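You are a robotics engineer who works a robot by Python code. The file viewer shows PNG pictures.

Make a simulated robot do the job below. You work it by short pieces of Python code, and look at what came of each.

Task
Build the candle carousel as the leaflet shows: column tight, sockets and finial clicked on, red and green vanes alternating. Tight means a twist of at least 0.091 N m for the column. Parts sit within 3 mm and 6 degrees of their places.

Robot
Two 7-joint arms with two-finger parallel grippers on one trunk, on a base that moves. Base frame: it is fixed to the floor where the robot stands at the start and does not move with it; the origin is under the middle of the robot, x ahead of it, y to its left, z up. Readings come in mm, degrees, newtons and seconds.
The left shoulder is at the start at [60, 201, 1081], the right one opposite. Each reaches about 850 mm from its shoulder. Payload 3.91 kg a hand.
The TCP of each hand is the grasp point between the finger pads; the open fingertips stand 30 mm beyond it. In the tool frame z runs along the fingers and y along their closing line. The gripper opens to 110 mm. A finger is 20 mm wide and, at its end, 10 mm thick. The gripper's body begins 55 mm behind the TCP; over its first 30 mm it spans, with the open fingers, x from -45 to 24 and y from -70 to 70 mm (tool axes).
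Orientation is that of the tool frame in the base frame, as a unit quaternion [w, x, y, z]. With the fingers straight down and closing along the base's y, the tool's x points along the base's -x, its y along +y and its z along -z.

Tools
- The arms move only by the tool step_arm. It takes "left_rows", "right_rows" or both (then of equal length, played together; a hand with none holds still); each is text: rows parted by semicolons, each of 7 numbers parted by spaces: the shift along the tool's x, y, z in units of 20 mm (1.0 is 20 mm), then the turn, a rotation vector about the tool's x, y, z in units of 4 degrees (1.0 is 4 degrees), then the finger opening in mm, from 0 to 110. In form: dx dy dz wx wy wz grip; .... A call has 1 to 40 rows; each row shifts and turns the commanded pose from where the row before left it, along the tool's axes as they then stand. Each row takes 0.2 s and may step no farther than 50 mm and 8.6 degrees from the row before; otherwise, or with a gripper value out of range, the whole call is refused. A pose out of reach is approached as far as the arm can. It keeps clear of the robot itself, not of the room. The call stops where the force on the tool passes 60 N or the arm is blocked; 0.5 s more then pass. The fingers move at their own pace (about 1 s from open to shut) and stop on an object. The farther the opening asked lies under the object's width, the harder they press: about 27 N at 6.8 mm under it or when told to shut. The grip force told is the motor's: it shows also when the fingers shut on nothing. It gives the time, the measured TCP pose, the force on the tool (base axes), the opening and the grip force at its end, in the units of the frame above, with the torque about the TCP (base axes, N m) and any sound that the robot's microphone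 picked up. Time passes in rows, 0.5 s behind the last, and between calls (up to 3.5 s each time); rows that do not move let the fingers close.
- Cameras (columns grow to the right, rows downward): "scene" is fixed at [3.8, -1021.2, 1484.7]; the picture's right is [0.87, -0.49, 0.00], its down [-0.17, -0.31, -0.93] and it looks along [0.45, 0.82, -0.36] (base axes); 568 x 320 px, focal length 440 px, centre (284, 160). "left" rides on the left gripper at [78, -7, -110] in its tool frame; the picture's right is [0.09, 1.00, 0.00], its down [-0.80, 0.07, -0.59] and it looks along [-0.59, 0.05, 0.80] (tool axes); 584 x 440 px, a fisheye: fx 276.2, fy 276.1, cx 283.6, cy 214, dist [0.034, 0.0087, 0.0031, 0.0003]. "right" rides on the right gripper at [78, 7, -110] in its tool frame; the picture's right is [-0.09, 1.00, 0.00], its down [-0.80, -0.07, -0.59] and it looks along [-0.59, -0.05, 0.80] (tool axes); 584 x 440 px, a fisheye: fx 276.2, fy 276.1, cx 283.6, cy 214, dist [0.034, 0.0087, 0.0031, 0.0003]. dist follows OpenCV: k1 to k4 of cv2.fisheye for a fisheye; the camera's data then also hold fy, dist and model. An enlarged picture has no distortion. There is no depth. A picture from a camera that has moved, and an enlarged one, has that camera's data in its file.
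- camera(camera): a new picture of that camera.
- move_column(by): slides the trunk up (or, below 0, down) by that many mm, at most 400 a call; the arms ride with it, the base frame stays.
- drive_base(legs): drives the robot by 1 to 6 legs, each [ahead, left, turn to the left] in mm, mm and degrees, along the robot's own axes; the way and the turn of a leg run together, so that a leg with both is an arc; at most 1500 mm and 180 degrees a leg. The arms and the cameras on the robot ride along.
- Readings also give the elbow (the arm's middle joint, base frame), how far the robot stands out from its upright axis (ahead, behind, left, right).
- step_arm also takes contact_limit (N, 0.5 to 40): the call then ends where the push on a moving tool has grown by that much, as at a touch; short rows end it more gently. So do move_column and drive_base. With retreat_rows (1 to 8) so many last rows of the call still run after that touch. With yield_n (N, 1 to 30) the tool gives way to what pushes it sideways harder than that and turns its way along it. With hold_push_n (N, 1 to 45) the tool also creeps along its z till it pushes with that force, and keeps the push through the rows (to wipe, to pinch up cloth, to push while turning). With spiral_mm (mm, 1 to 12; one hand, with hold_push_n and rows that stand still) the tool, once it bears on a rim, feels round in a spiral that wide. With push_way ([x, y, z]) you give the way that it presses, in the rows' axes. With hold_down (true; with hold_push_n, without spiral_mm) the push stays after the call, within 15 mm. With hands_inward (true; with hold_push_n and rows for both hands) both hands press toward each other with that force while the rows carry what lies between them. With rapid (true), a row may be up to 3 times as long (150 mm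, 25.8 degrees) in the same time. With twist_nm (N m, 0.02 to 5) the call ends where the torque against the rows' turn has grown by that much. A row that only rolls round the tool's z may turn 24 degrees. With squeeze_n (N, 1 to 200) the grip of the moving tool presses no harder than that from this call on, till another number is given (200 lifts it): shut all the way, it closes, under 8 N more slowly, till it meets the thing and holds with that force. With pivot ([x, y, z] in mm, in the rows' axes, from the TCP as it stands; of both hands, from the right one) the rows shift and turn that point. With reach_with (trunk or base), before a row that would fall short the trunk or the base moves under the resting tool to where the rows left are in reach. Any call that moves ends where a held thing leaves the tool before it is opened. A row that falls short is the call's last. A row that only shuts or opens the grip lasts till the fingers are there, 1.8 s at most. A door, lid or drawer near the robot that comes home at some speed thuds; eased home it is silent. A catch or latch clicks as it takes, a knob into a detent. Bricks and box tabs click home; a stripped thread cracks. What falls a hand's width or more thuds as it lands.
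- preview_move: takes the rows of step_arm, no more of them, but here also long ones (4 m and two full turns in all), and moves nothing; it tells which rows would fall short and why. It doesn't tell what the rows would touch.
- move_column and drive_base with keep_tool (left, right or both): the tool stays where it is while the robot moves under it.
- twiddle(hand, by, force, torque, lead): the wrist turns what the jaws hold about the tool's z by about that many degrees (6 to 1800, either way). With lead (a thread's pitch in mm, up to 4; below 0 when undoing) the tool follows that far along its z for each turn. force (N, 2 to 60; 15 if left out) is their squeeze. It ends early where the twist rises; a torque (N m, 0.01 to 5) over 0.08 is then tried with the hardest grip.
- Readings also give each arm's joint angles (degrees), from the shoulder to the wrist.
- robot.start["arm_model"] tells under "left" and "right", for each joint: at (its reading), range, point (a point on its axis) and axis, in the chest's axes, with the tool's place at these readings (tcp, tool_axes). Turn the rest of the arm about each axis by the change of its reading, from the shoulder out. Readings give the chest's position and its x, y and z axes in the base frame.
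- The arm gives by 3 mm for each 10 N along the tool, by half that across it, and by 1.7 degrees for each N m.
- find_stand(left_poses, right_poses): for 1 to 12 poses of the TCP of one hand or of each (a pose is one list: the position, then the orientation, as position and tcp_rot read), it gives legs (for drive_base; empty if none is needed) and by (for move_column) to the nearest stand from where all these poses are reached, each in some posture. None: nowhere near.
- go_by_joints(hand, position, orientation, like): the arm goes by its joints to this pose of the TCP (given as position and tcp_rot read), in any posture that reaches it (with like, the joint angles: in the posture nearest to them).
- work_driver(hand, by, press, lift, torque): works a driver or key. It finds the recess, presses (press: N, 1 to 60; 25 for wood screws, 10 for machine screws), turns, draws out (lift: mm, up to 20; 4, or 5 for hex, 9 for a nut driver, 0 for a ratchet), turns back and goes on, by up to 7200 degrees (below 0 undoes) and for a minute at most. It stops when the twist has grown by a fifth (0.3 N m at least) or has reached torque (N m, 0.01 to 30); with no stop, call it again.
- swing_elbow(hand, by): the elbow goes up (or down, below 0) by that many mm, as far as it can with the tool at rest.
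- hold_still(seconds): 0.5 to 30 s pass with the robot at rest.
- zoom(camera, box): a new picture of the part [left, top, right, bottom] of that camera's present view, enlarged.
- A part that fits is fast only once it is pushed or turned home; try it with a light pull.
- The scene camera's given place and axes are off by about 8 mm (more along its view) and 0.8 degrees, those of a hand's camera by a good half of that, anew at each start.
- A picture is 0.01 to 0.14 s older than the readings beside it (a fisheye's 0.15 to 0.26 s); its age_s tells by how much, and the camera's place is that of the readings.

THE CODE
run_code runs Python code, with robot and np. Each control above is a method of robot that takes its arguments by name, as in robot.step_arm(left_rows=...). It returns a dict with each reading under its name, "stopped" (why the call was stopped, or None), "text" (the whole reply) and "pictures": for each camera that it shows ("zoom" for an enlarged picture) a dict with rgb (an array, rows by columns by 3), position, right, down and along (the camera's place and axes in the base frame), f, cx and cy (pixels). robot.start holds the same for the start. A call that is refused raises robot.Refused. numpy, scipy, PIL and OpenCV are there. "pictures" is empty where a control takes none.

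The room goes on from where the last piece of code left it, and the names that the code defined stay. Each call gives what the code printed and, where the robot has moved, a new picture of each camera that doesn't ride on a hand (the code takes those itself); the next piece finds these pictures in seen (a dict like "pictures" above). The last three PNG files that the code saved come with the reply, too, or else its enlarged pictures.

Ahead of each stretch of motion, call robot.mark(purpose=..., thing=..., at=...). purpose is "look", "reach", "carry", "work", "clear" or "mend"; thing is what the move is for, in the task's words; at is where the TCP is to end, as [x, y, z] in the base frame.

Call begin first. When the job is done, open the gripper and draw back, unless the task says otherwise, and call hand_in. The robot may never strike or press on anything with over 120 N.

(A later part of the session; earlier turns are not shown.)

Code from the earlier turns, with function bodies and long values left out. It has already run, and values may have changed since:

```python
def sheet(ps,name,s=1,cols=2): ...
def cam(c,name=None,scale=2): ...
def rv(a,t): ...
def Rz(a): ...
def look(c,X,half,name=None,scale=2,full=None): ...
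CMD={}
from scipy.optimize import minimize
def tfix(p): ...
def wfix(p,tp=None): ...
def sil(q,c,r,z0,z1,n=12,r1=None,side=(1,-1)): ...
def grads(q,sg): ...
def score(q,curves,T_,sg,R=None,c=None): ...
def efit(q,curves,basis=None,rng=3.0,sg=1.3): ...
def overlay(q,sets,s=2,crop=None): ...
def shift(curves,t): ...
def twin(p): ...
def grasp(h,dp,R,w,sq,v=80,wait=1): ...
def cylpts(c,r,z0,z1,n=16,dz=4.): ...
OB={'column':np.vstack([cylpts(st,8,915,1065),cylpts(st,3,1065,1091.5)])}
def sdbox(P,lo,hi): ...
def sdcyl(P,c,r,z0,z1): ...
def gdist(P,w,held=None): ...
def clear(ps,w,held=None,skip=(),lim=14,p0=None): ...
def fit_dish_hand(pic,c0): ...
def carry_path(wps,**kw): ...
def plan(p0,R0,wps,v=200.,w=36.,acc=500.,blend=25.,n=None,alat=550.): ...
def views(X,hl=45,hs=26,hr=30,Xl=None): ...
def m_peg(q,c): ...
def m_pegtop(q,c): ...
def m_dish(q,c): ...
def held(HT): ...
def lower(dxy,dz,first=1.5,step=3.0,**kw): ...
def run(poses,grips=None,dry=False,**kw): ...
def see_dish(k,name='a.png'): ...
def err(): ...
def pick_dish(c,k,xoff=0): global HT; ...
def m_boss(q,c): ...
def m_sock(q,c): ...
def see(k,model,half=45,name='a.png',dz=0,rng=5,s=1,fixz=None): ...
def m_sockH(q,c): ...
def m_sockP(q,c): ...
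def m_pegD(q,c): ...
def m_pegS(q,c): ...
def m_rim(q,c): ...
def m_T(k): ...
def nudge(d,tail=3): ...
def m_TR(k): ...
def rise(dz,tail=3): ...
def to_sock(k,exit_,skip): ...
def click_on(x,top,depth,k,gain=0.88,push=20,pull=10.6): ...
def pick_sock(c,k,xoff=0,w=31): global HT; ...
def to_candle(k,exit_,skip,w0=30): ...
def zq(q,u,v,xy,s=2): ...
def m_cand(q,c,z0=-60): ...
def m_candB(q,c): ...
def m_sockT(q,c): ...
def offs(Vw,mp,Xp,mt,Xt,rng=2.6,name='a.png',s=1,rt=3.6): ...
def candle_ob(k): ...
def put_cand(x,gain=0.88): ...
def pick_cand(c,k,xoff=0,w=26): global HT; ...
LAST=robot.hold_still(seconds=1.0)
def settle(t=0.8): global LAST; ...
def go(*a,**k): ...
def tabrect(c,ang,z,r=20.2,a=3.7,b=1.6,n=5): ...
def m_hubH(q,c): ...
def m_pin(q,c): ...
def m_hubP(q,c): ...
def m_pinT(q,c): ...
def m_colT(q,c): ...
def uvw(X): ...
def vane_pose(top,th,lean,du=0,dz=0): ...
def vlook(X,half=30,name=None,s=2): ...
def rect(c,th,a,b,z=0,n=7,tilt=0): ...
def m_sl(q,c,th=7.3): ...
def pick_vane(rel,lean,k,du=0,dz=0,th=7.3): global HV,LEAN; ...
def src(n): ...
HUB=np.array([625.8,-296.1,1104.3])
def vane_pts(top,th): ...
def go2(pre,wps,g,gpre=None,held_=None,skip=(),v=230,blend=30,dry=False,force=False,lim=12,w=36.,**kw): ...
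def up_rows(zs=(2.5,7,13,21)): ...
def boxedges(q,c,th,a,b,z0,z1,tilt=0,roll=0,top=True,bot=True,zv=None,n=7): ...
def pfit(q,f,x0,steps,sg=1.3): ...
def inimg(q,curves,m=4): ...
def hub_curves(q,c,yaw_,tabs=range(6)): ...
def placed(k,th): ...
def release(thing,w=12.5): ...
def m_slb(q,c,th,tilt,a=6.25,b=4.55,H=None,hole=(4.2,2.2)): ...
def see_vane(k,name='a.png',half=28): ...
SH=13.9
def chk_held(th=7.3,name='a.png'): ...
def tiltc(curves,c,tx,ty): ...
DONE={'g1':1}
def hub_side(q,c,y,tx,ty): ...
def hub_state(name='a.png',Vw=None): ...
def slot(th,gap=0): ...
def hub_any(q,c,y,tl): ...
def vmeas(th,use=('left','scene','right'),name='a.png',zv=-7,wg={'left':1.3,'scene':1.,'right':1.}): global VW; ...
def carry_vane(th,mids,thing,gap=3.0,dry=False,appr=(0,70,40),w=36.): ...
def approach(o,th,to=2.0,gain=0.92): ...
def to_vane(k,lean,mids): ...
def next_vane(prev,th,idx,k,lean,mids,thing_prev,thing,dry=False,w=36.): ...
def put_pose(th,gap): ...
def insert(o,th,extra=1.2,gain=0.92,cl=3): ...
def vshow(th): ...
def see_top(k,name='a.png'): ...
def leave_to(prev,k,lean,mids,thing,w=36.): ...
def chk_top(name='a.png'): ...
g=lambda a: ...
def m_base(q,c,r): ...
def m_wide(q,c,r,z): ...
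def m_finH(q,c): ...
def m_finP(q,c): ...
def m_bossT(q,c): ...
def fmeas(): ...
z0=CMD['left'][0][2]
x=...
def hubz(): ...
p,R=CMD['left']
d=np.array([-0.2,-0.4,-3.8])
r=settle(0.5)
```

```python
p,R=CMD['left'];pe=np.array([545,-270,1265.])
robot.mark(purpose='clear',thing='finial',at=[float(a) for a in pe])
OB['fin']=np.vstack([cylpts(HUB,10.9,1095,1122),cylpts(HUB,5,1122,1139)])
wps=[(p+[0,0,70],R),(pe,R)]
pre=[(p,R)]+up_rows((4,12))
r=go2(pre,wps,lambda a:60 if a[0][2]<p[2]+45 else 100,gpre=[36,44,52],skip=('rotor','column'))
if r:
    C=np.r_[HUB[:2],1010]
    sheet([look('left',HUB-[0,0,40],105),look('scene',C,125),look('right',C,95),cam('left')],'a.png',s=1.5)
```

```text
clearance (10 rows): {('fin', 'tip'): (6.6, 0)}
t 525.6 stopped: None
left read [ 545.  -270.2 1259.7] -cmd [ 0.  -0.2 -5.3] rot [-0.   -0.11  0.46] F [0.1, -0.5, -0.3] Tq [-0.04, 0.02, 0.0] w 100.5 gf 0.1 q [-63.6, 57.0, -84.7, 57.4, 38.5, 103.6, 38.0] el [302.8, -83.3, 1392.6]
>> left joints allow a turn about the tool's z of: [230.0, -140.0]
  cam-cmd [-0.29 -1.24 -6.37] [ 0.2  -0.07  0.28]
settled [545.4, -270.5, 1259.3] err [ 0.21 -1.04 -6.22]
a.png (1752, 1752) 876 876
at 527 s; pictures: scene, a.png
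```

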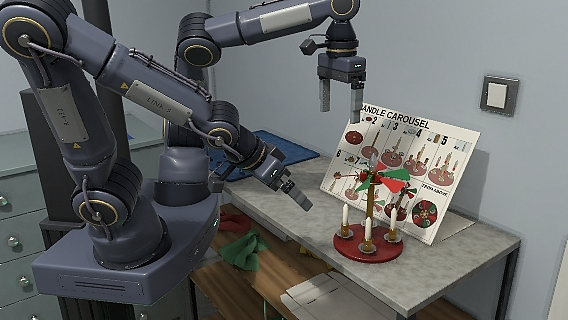

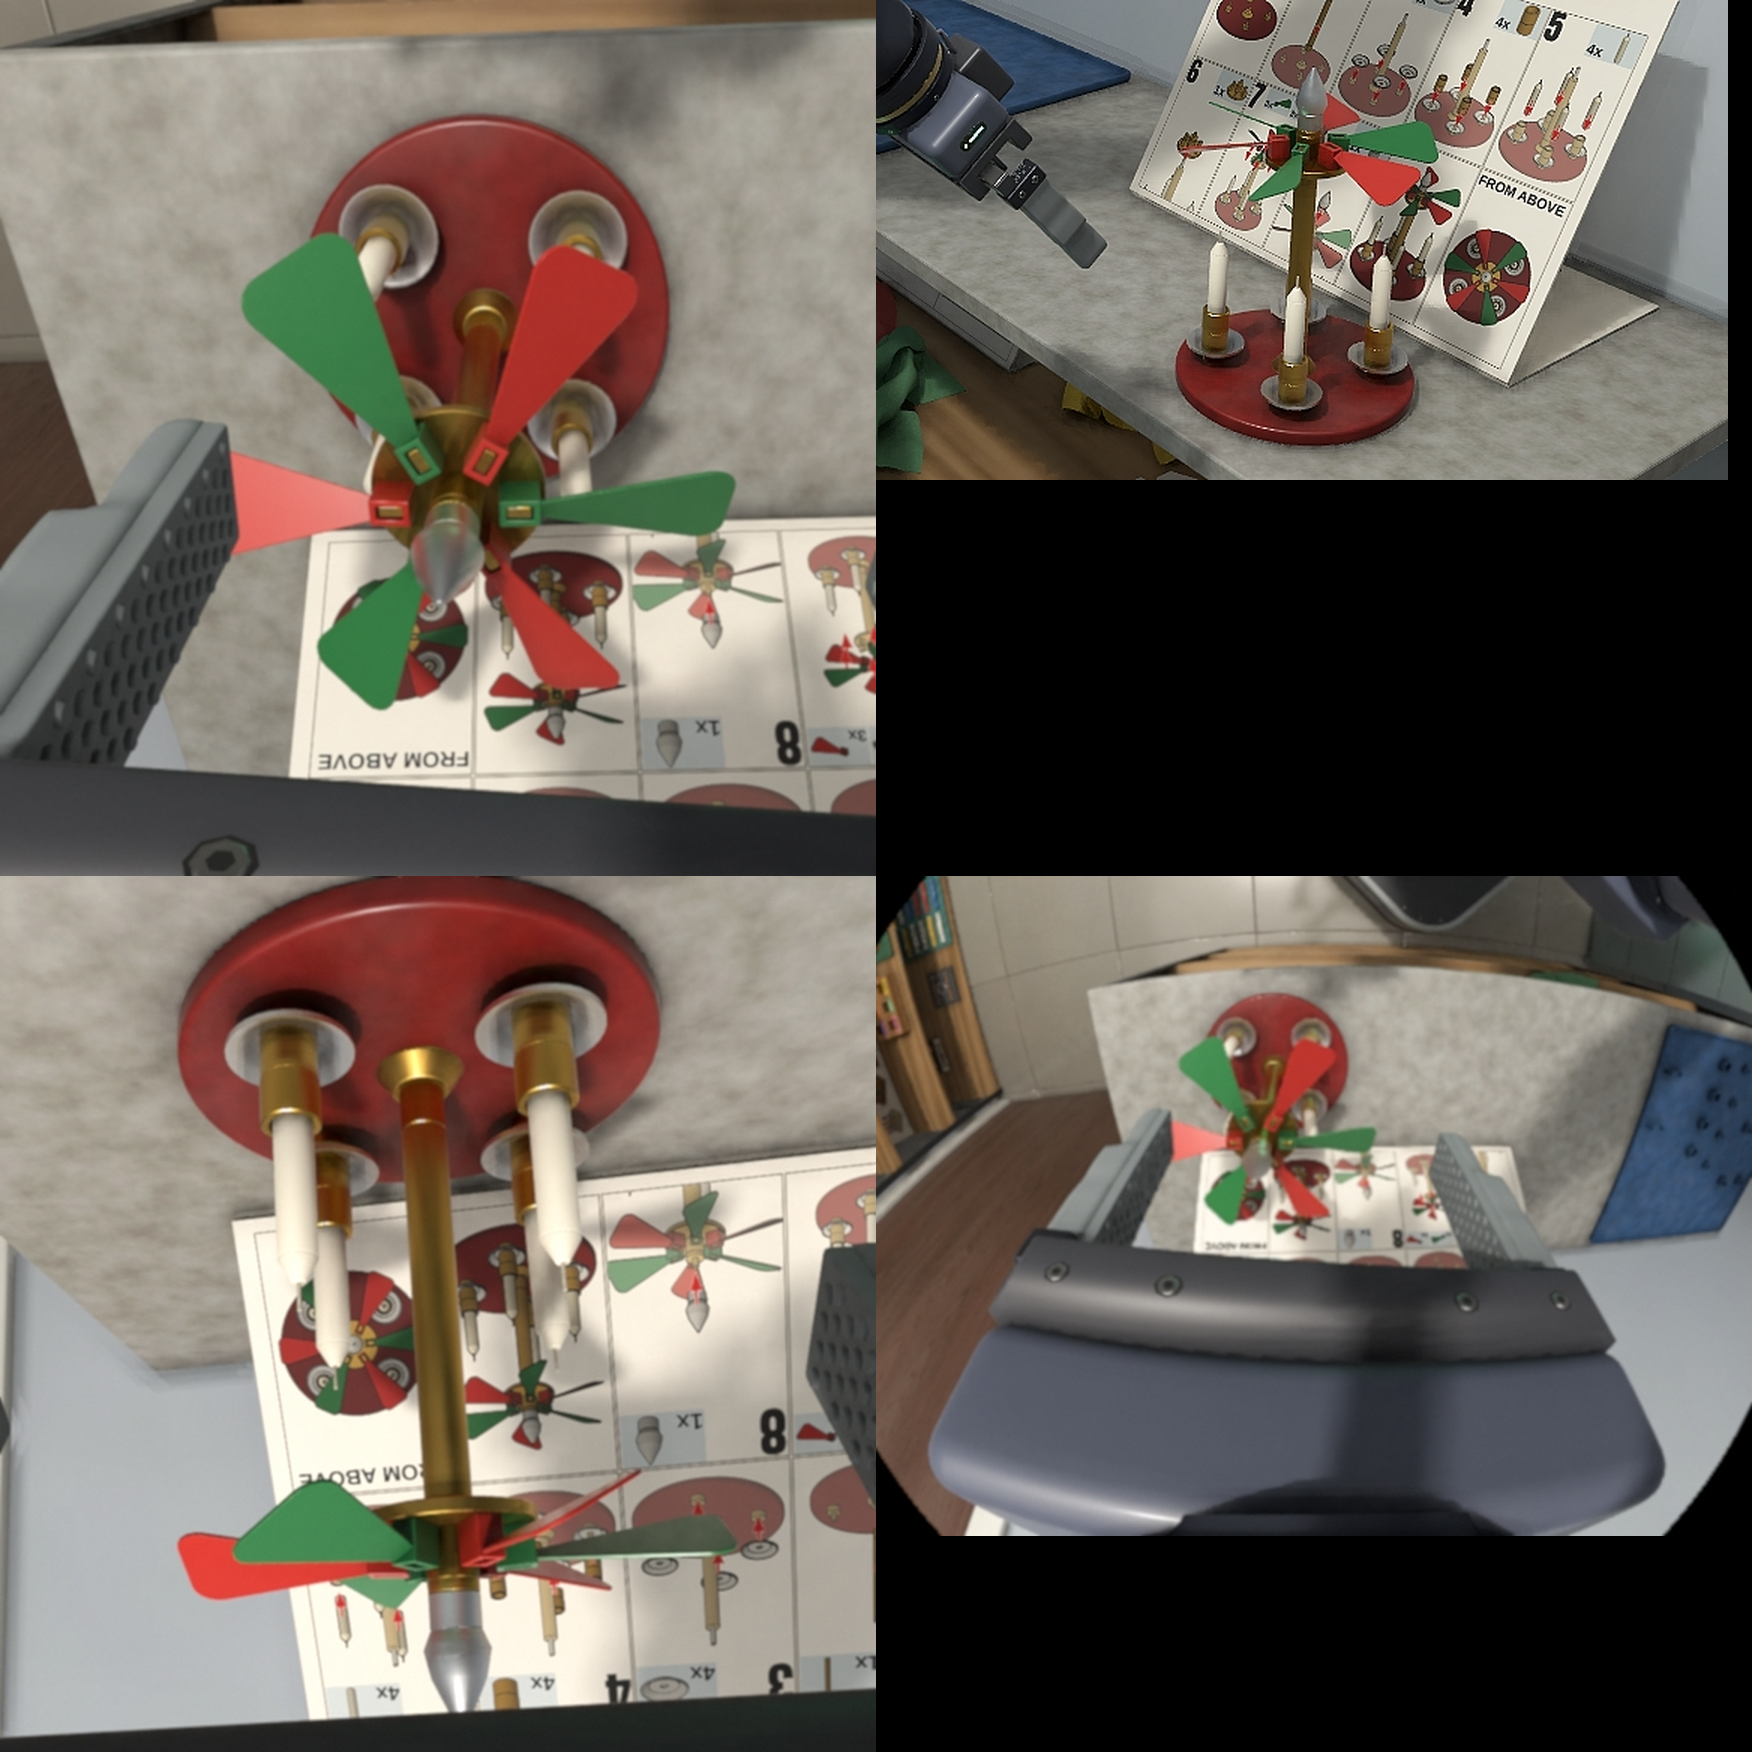

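```python
hs=hub_state('b.png')
qs={'scene':wfix(look('scene',HUB-[0,0,10],52)),'right':wfix(look('right',HUB-[0,0,10],80)),'left':wfix(look('left',HUB-[0,0,15],100))}
def blade(c,th,droop,roll=26,L=(6.25,66),hw=(3.6,16.5),z=-2.6):
    M=Rz(th)@rv([0,1,0],np.radians(droop));out=[]
    for s in(1,-1):
        u=np.linspace(10,58,14);w=np.interp(u,L,hw)*s
        out.append(c+np.c_[u,w*np.cos(np.radians(roll)),z+w*np.sin(np.radians(roll))]@M.T)
    return out
ims=[];off={}
for k,q in qs.items():
    q2=dict(q);q2['cam']='x';t,s_,v=efit(q,hub_side(q2,HUB,hs[0],*hs[1:]),rng=5);off[k]=t
res={}
for n,i in DONE.items():
    th=hs[0]+60*i;c=tiltc([np.array([HUB+Rz(th)[:,0]*20.2+[0,0,-30.2+SH]])],HUB,*hs[1:])[0][0]
    F=lambda x:-sum(score(q,inimg(q,blade(c+off[k],th+x[1],x[0],roll=x[2],hw=(3.6,x[3]))),np.zeros((1,3)),1.3)[0] for k,q in qs.items())
    best=min((minimize(F,[d0,0,26,h0],method='Nelder-Mead',options=dict(initial_simplex=np.array([d0,0,26,h0])+np.vstack([np.zeros(4),np.diag([1,1,2,1])]),xatol=.05,fatol=1e-4)) for d0 in(1,3,5) for h0 in (17,20)),key=lambda s:s.fun)
    res[n]=(c,th,best.x);print(n,round(th),'droop, yaw, roll, half width',best.x,round(-best.fun/3,2))
for k,q in qs.items(): ims.append(overlay(q,[(sum([blade(c+off[k],th+x[1],x[0],roll=x[2],hw=(3.6,x[3])) for c,th,x in res.values()],[]),(0,0,255))],1.5))
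sheet(ims,'a.png')
```

```text
hub yaw 34.9 tilt (+x down, +y down) 0.5 -0.3 shifts [0.56 0.19 1.19] [0.39 1.42 2.66] 0.42
b.png (1752, 876) 876 876
g1 95 droop, yaw, roll, half width [ 4.24  0.24 26.53 20.8 ] 0.71
g3 335 droop, yaw, roll, half width [ 4.56 -0.11 29.51 20.42] 0.73
r3 275 droop, yaw, roll, half width [-0.5  -3.33 11.93 23.42] 0.65
r1 155 droop, yaw, roll, half width [ 1.16  0.74 24.81 19.94] 0.7
g2 215 droop, yaw, roll, half width [ 3.65 -0.11 26.99 20.53] 0.77
r2 35 droop, yaw, roll, half width [ 3.67  0.11 28.83 21.35] 0.65
a.png (1752, 1752) 876 876
at 527 s; pictures: b.png, a.png
```

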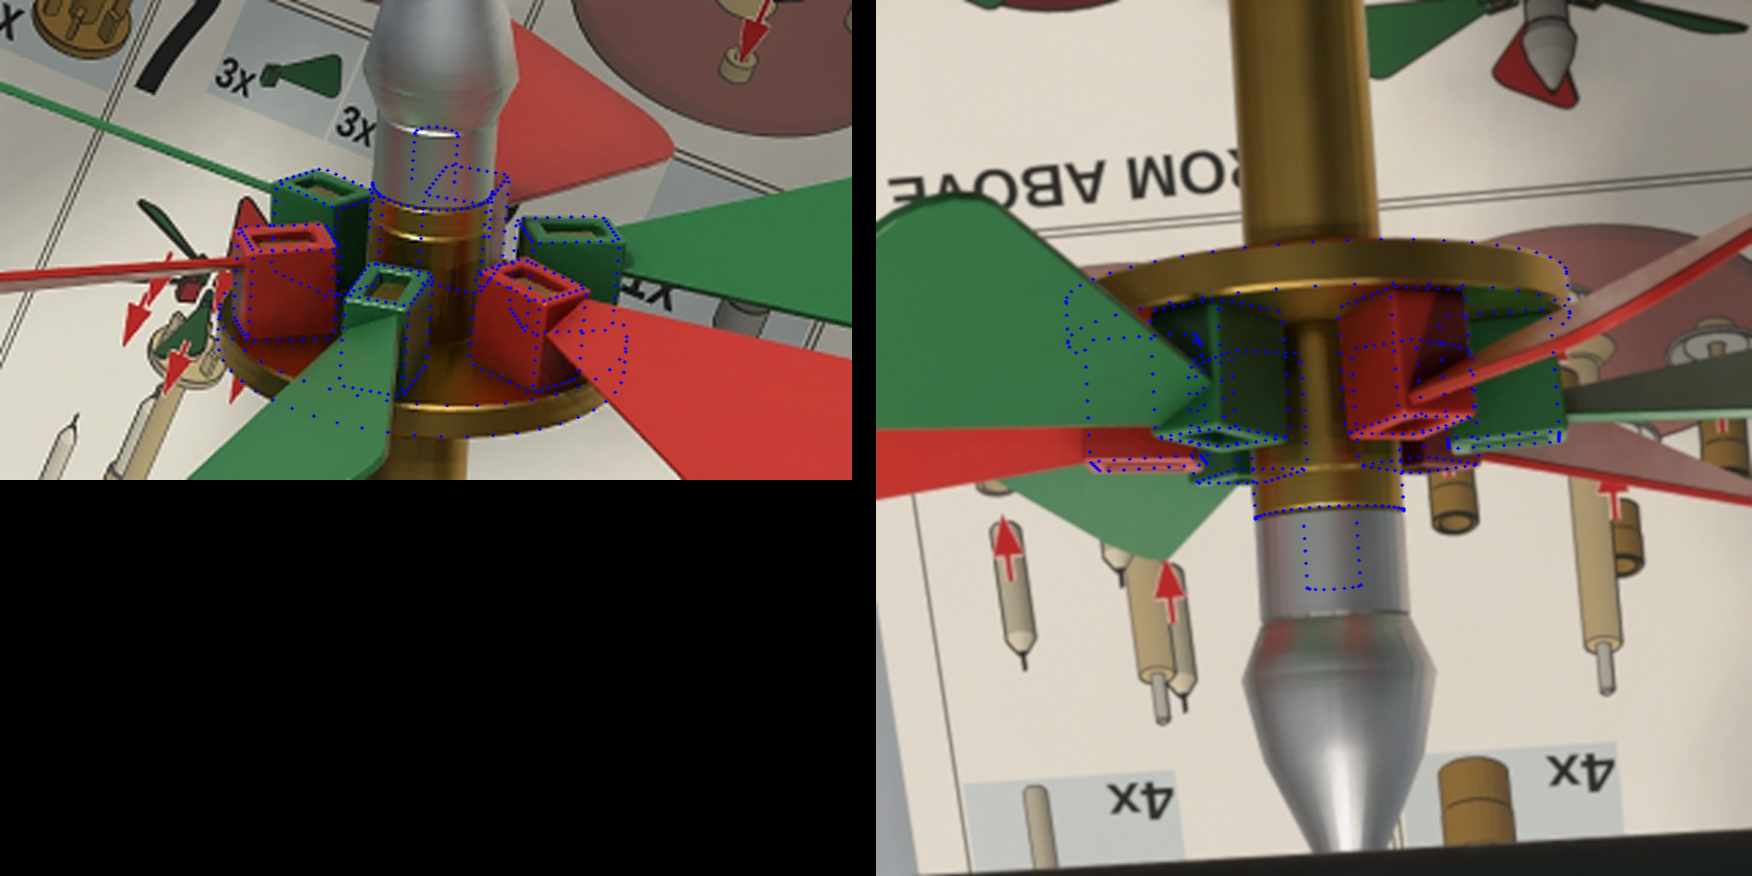

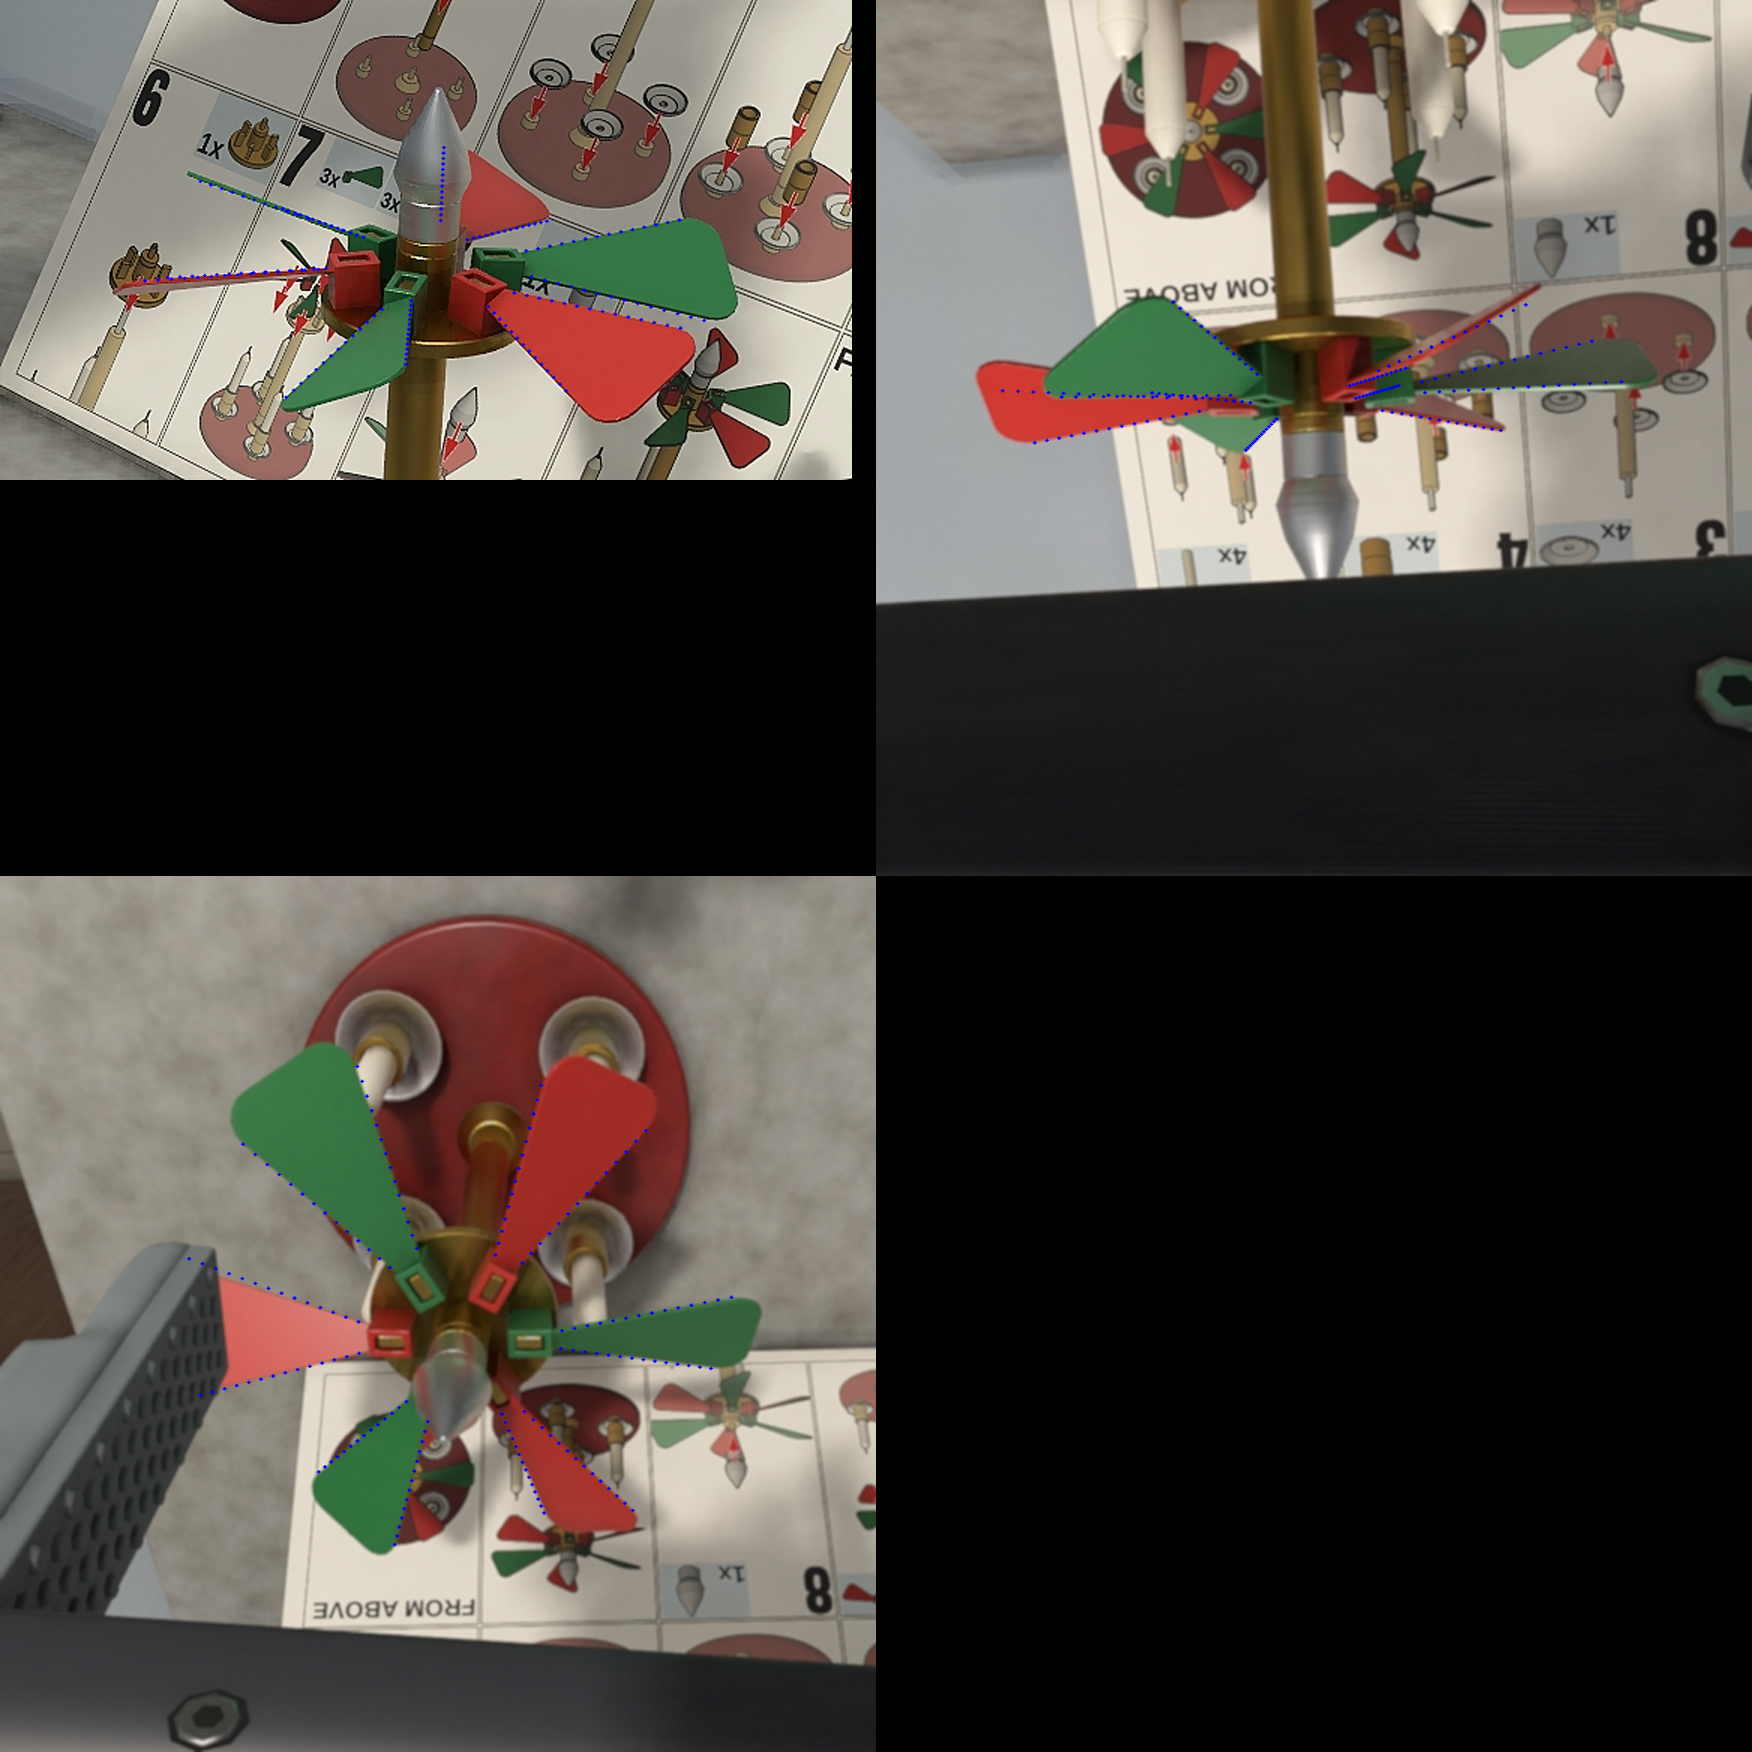

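```python
for n,(c,th,x) in res.items():
    F=lambda x:-sum(score(q,inimg(q,blade(c+off[k],th+x[1],x[0],roll=27.5,hw=(3.6,20.6))),np.zeros((1,3)),1.3)[0] for k,q in qs.items())
    best=min((minimize(F,[d0,0],method='Nelder-Mead',options=dict(initial_simplex=np.array([d0,0])+np.vstack([np.zeros(2),np.eye(2)]),xatol=.05,fatol=1e-4)) for d0 in(1,3,5,7)),key=lambda s:s.fun)
    print(n,'droop, yaw',best.x,round(-best.fun/3,2))
Q={'scene':wfix(look('scene',np.r_[HUB[:2],965],62)),'right':wfix(look('right',np.r_[HUB[:2],965],62))};ims=[]
for k,q in Q.items():
    sets=[]
    for n in('pE','pN','pF','pW'):
        c=np.r_[OB[n].mean(0)[:2],952.];t,s_,v=efit(q,sil(q,c,6,0,44),rng=4);a=np.cross(v,[0,0,1.]);a/=np.linalg.norm(a)
        f=lambda x:[cv+a*x[0]+np.outer(cv[:,2]-974,a)*np.tan(np.radians(x[1])) for cv in sil(q,c,x[2],0,44)]
        x,s_=pfit(q,f,[t@a,0,6],[.4,1.5,.3]);print(k,n,'shift, lean, r',x,round(s_,2));sets+=f(x)
    ims.append(overlay(q,[(sets,(0,0,255))],1.5))
sheet(ims,'a.png')
```

```text
g1 droop, yaw [4.39 0.68] 0.7
g3 droop, yaw [ 4.68 -0.07] 0.72
r3 droop, yaw [4.03 0.11] 0.63
r1 droop, yaw [1.5  0.65] 0.66
g2 droop, yaw [ 3.57 -0.12] 0.77
r2 droop, yaw [ 3.71 -0.27] 0.62
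scene pE shift, lean, r [-1.02 -0.    6.23] 0.74
scene pN shift, lean, r [-0.64  0.04  6.4 ] 0.87
scene pF shift, lean, r [ 0.72 -0.63  6.69] 0.59
scene pW shift, lean, r [-0.52  1.04  5.58] 0.7
right pE shift, lean, r [-1.59  0.82  6.25] 0.66
right pN shift, lean, r [-2.02  0.11  6.51] 0.65
right pF shift, lean, r [-1.67 -1.3   6.07] 0.55
right pW shift, lean, r [-0.7  -0.05  5.89] 0.63
a.png (1752, 876) 876 876
at 527 s; pictures: a.png
```

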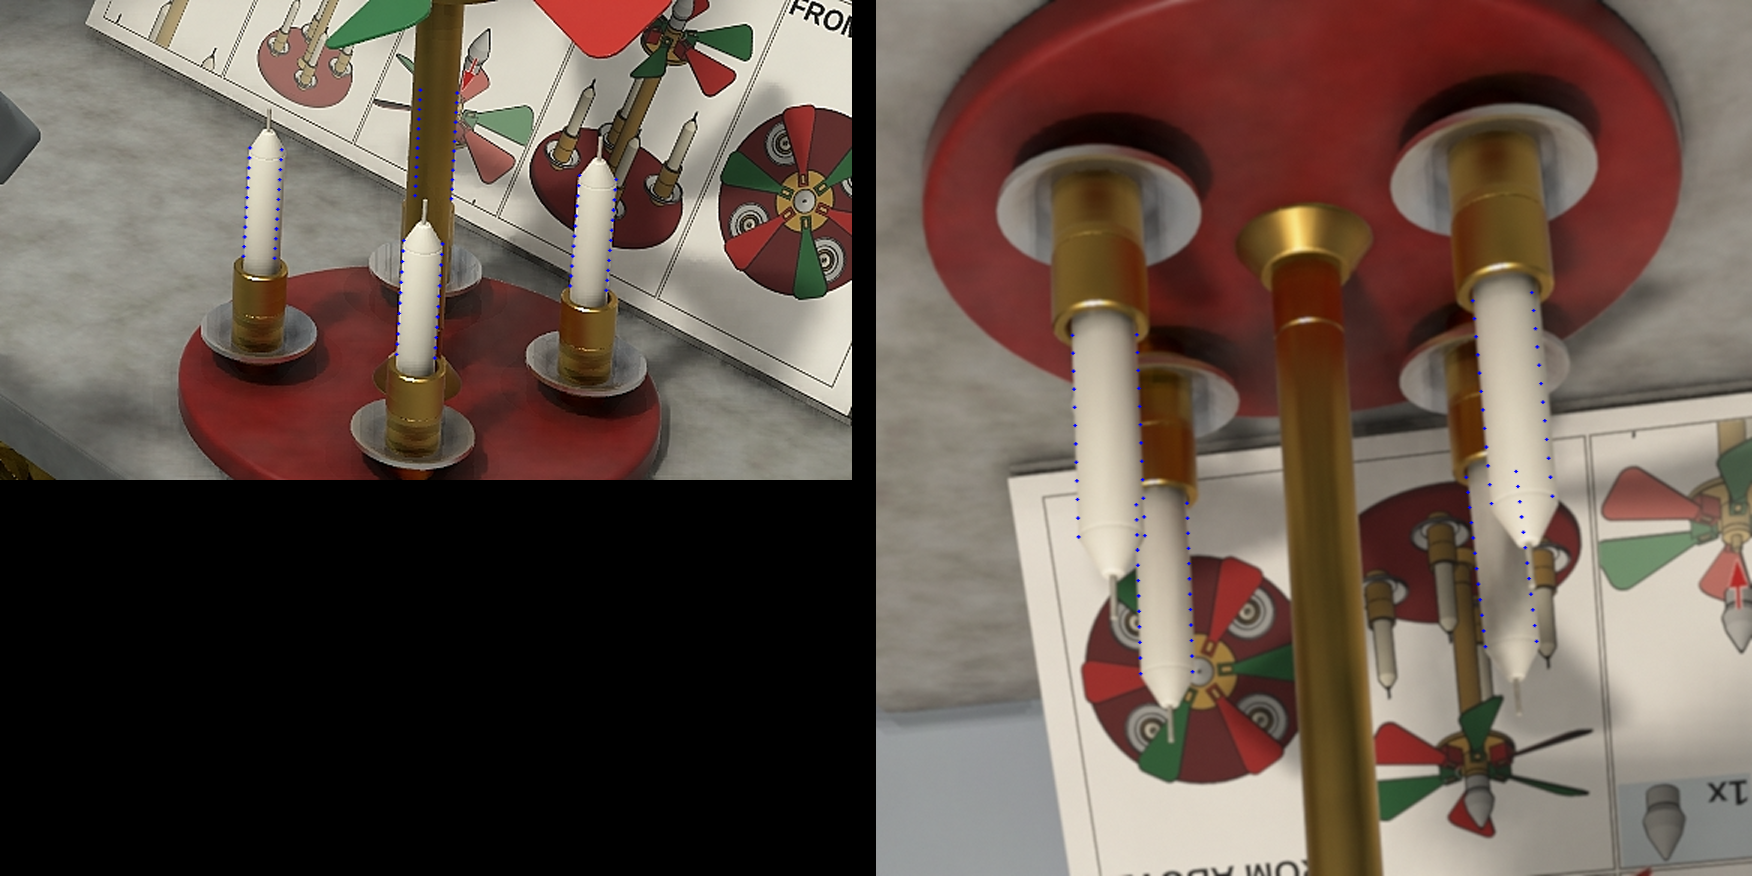

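Request:
hand_in()

```text
Handed in.
```

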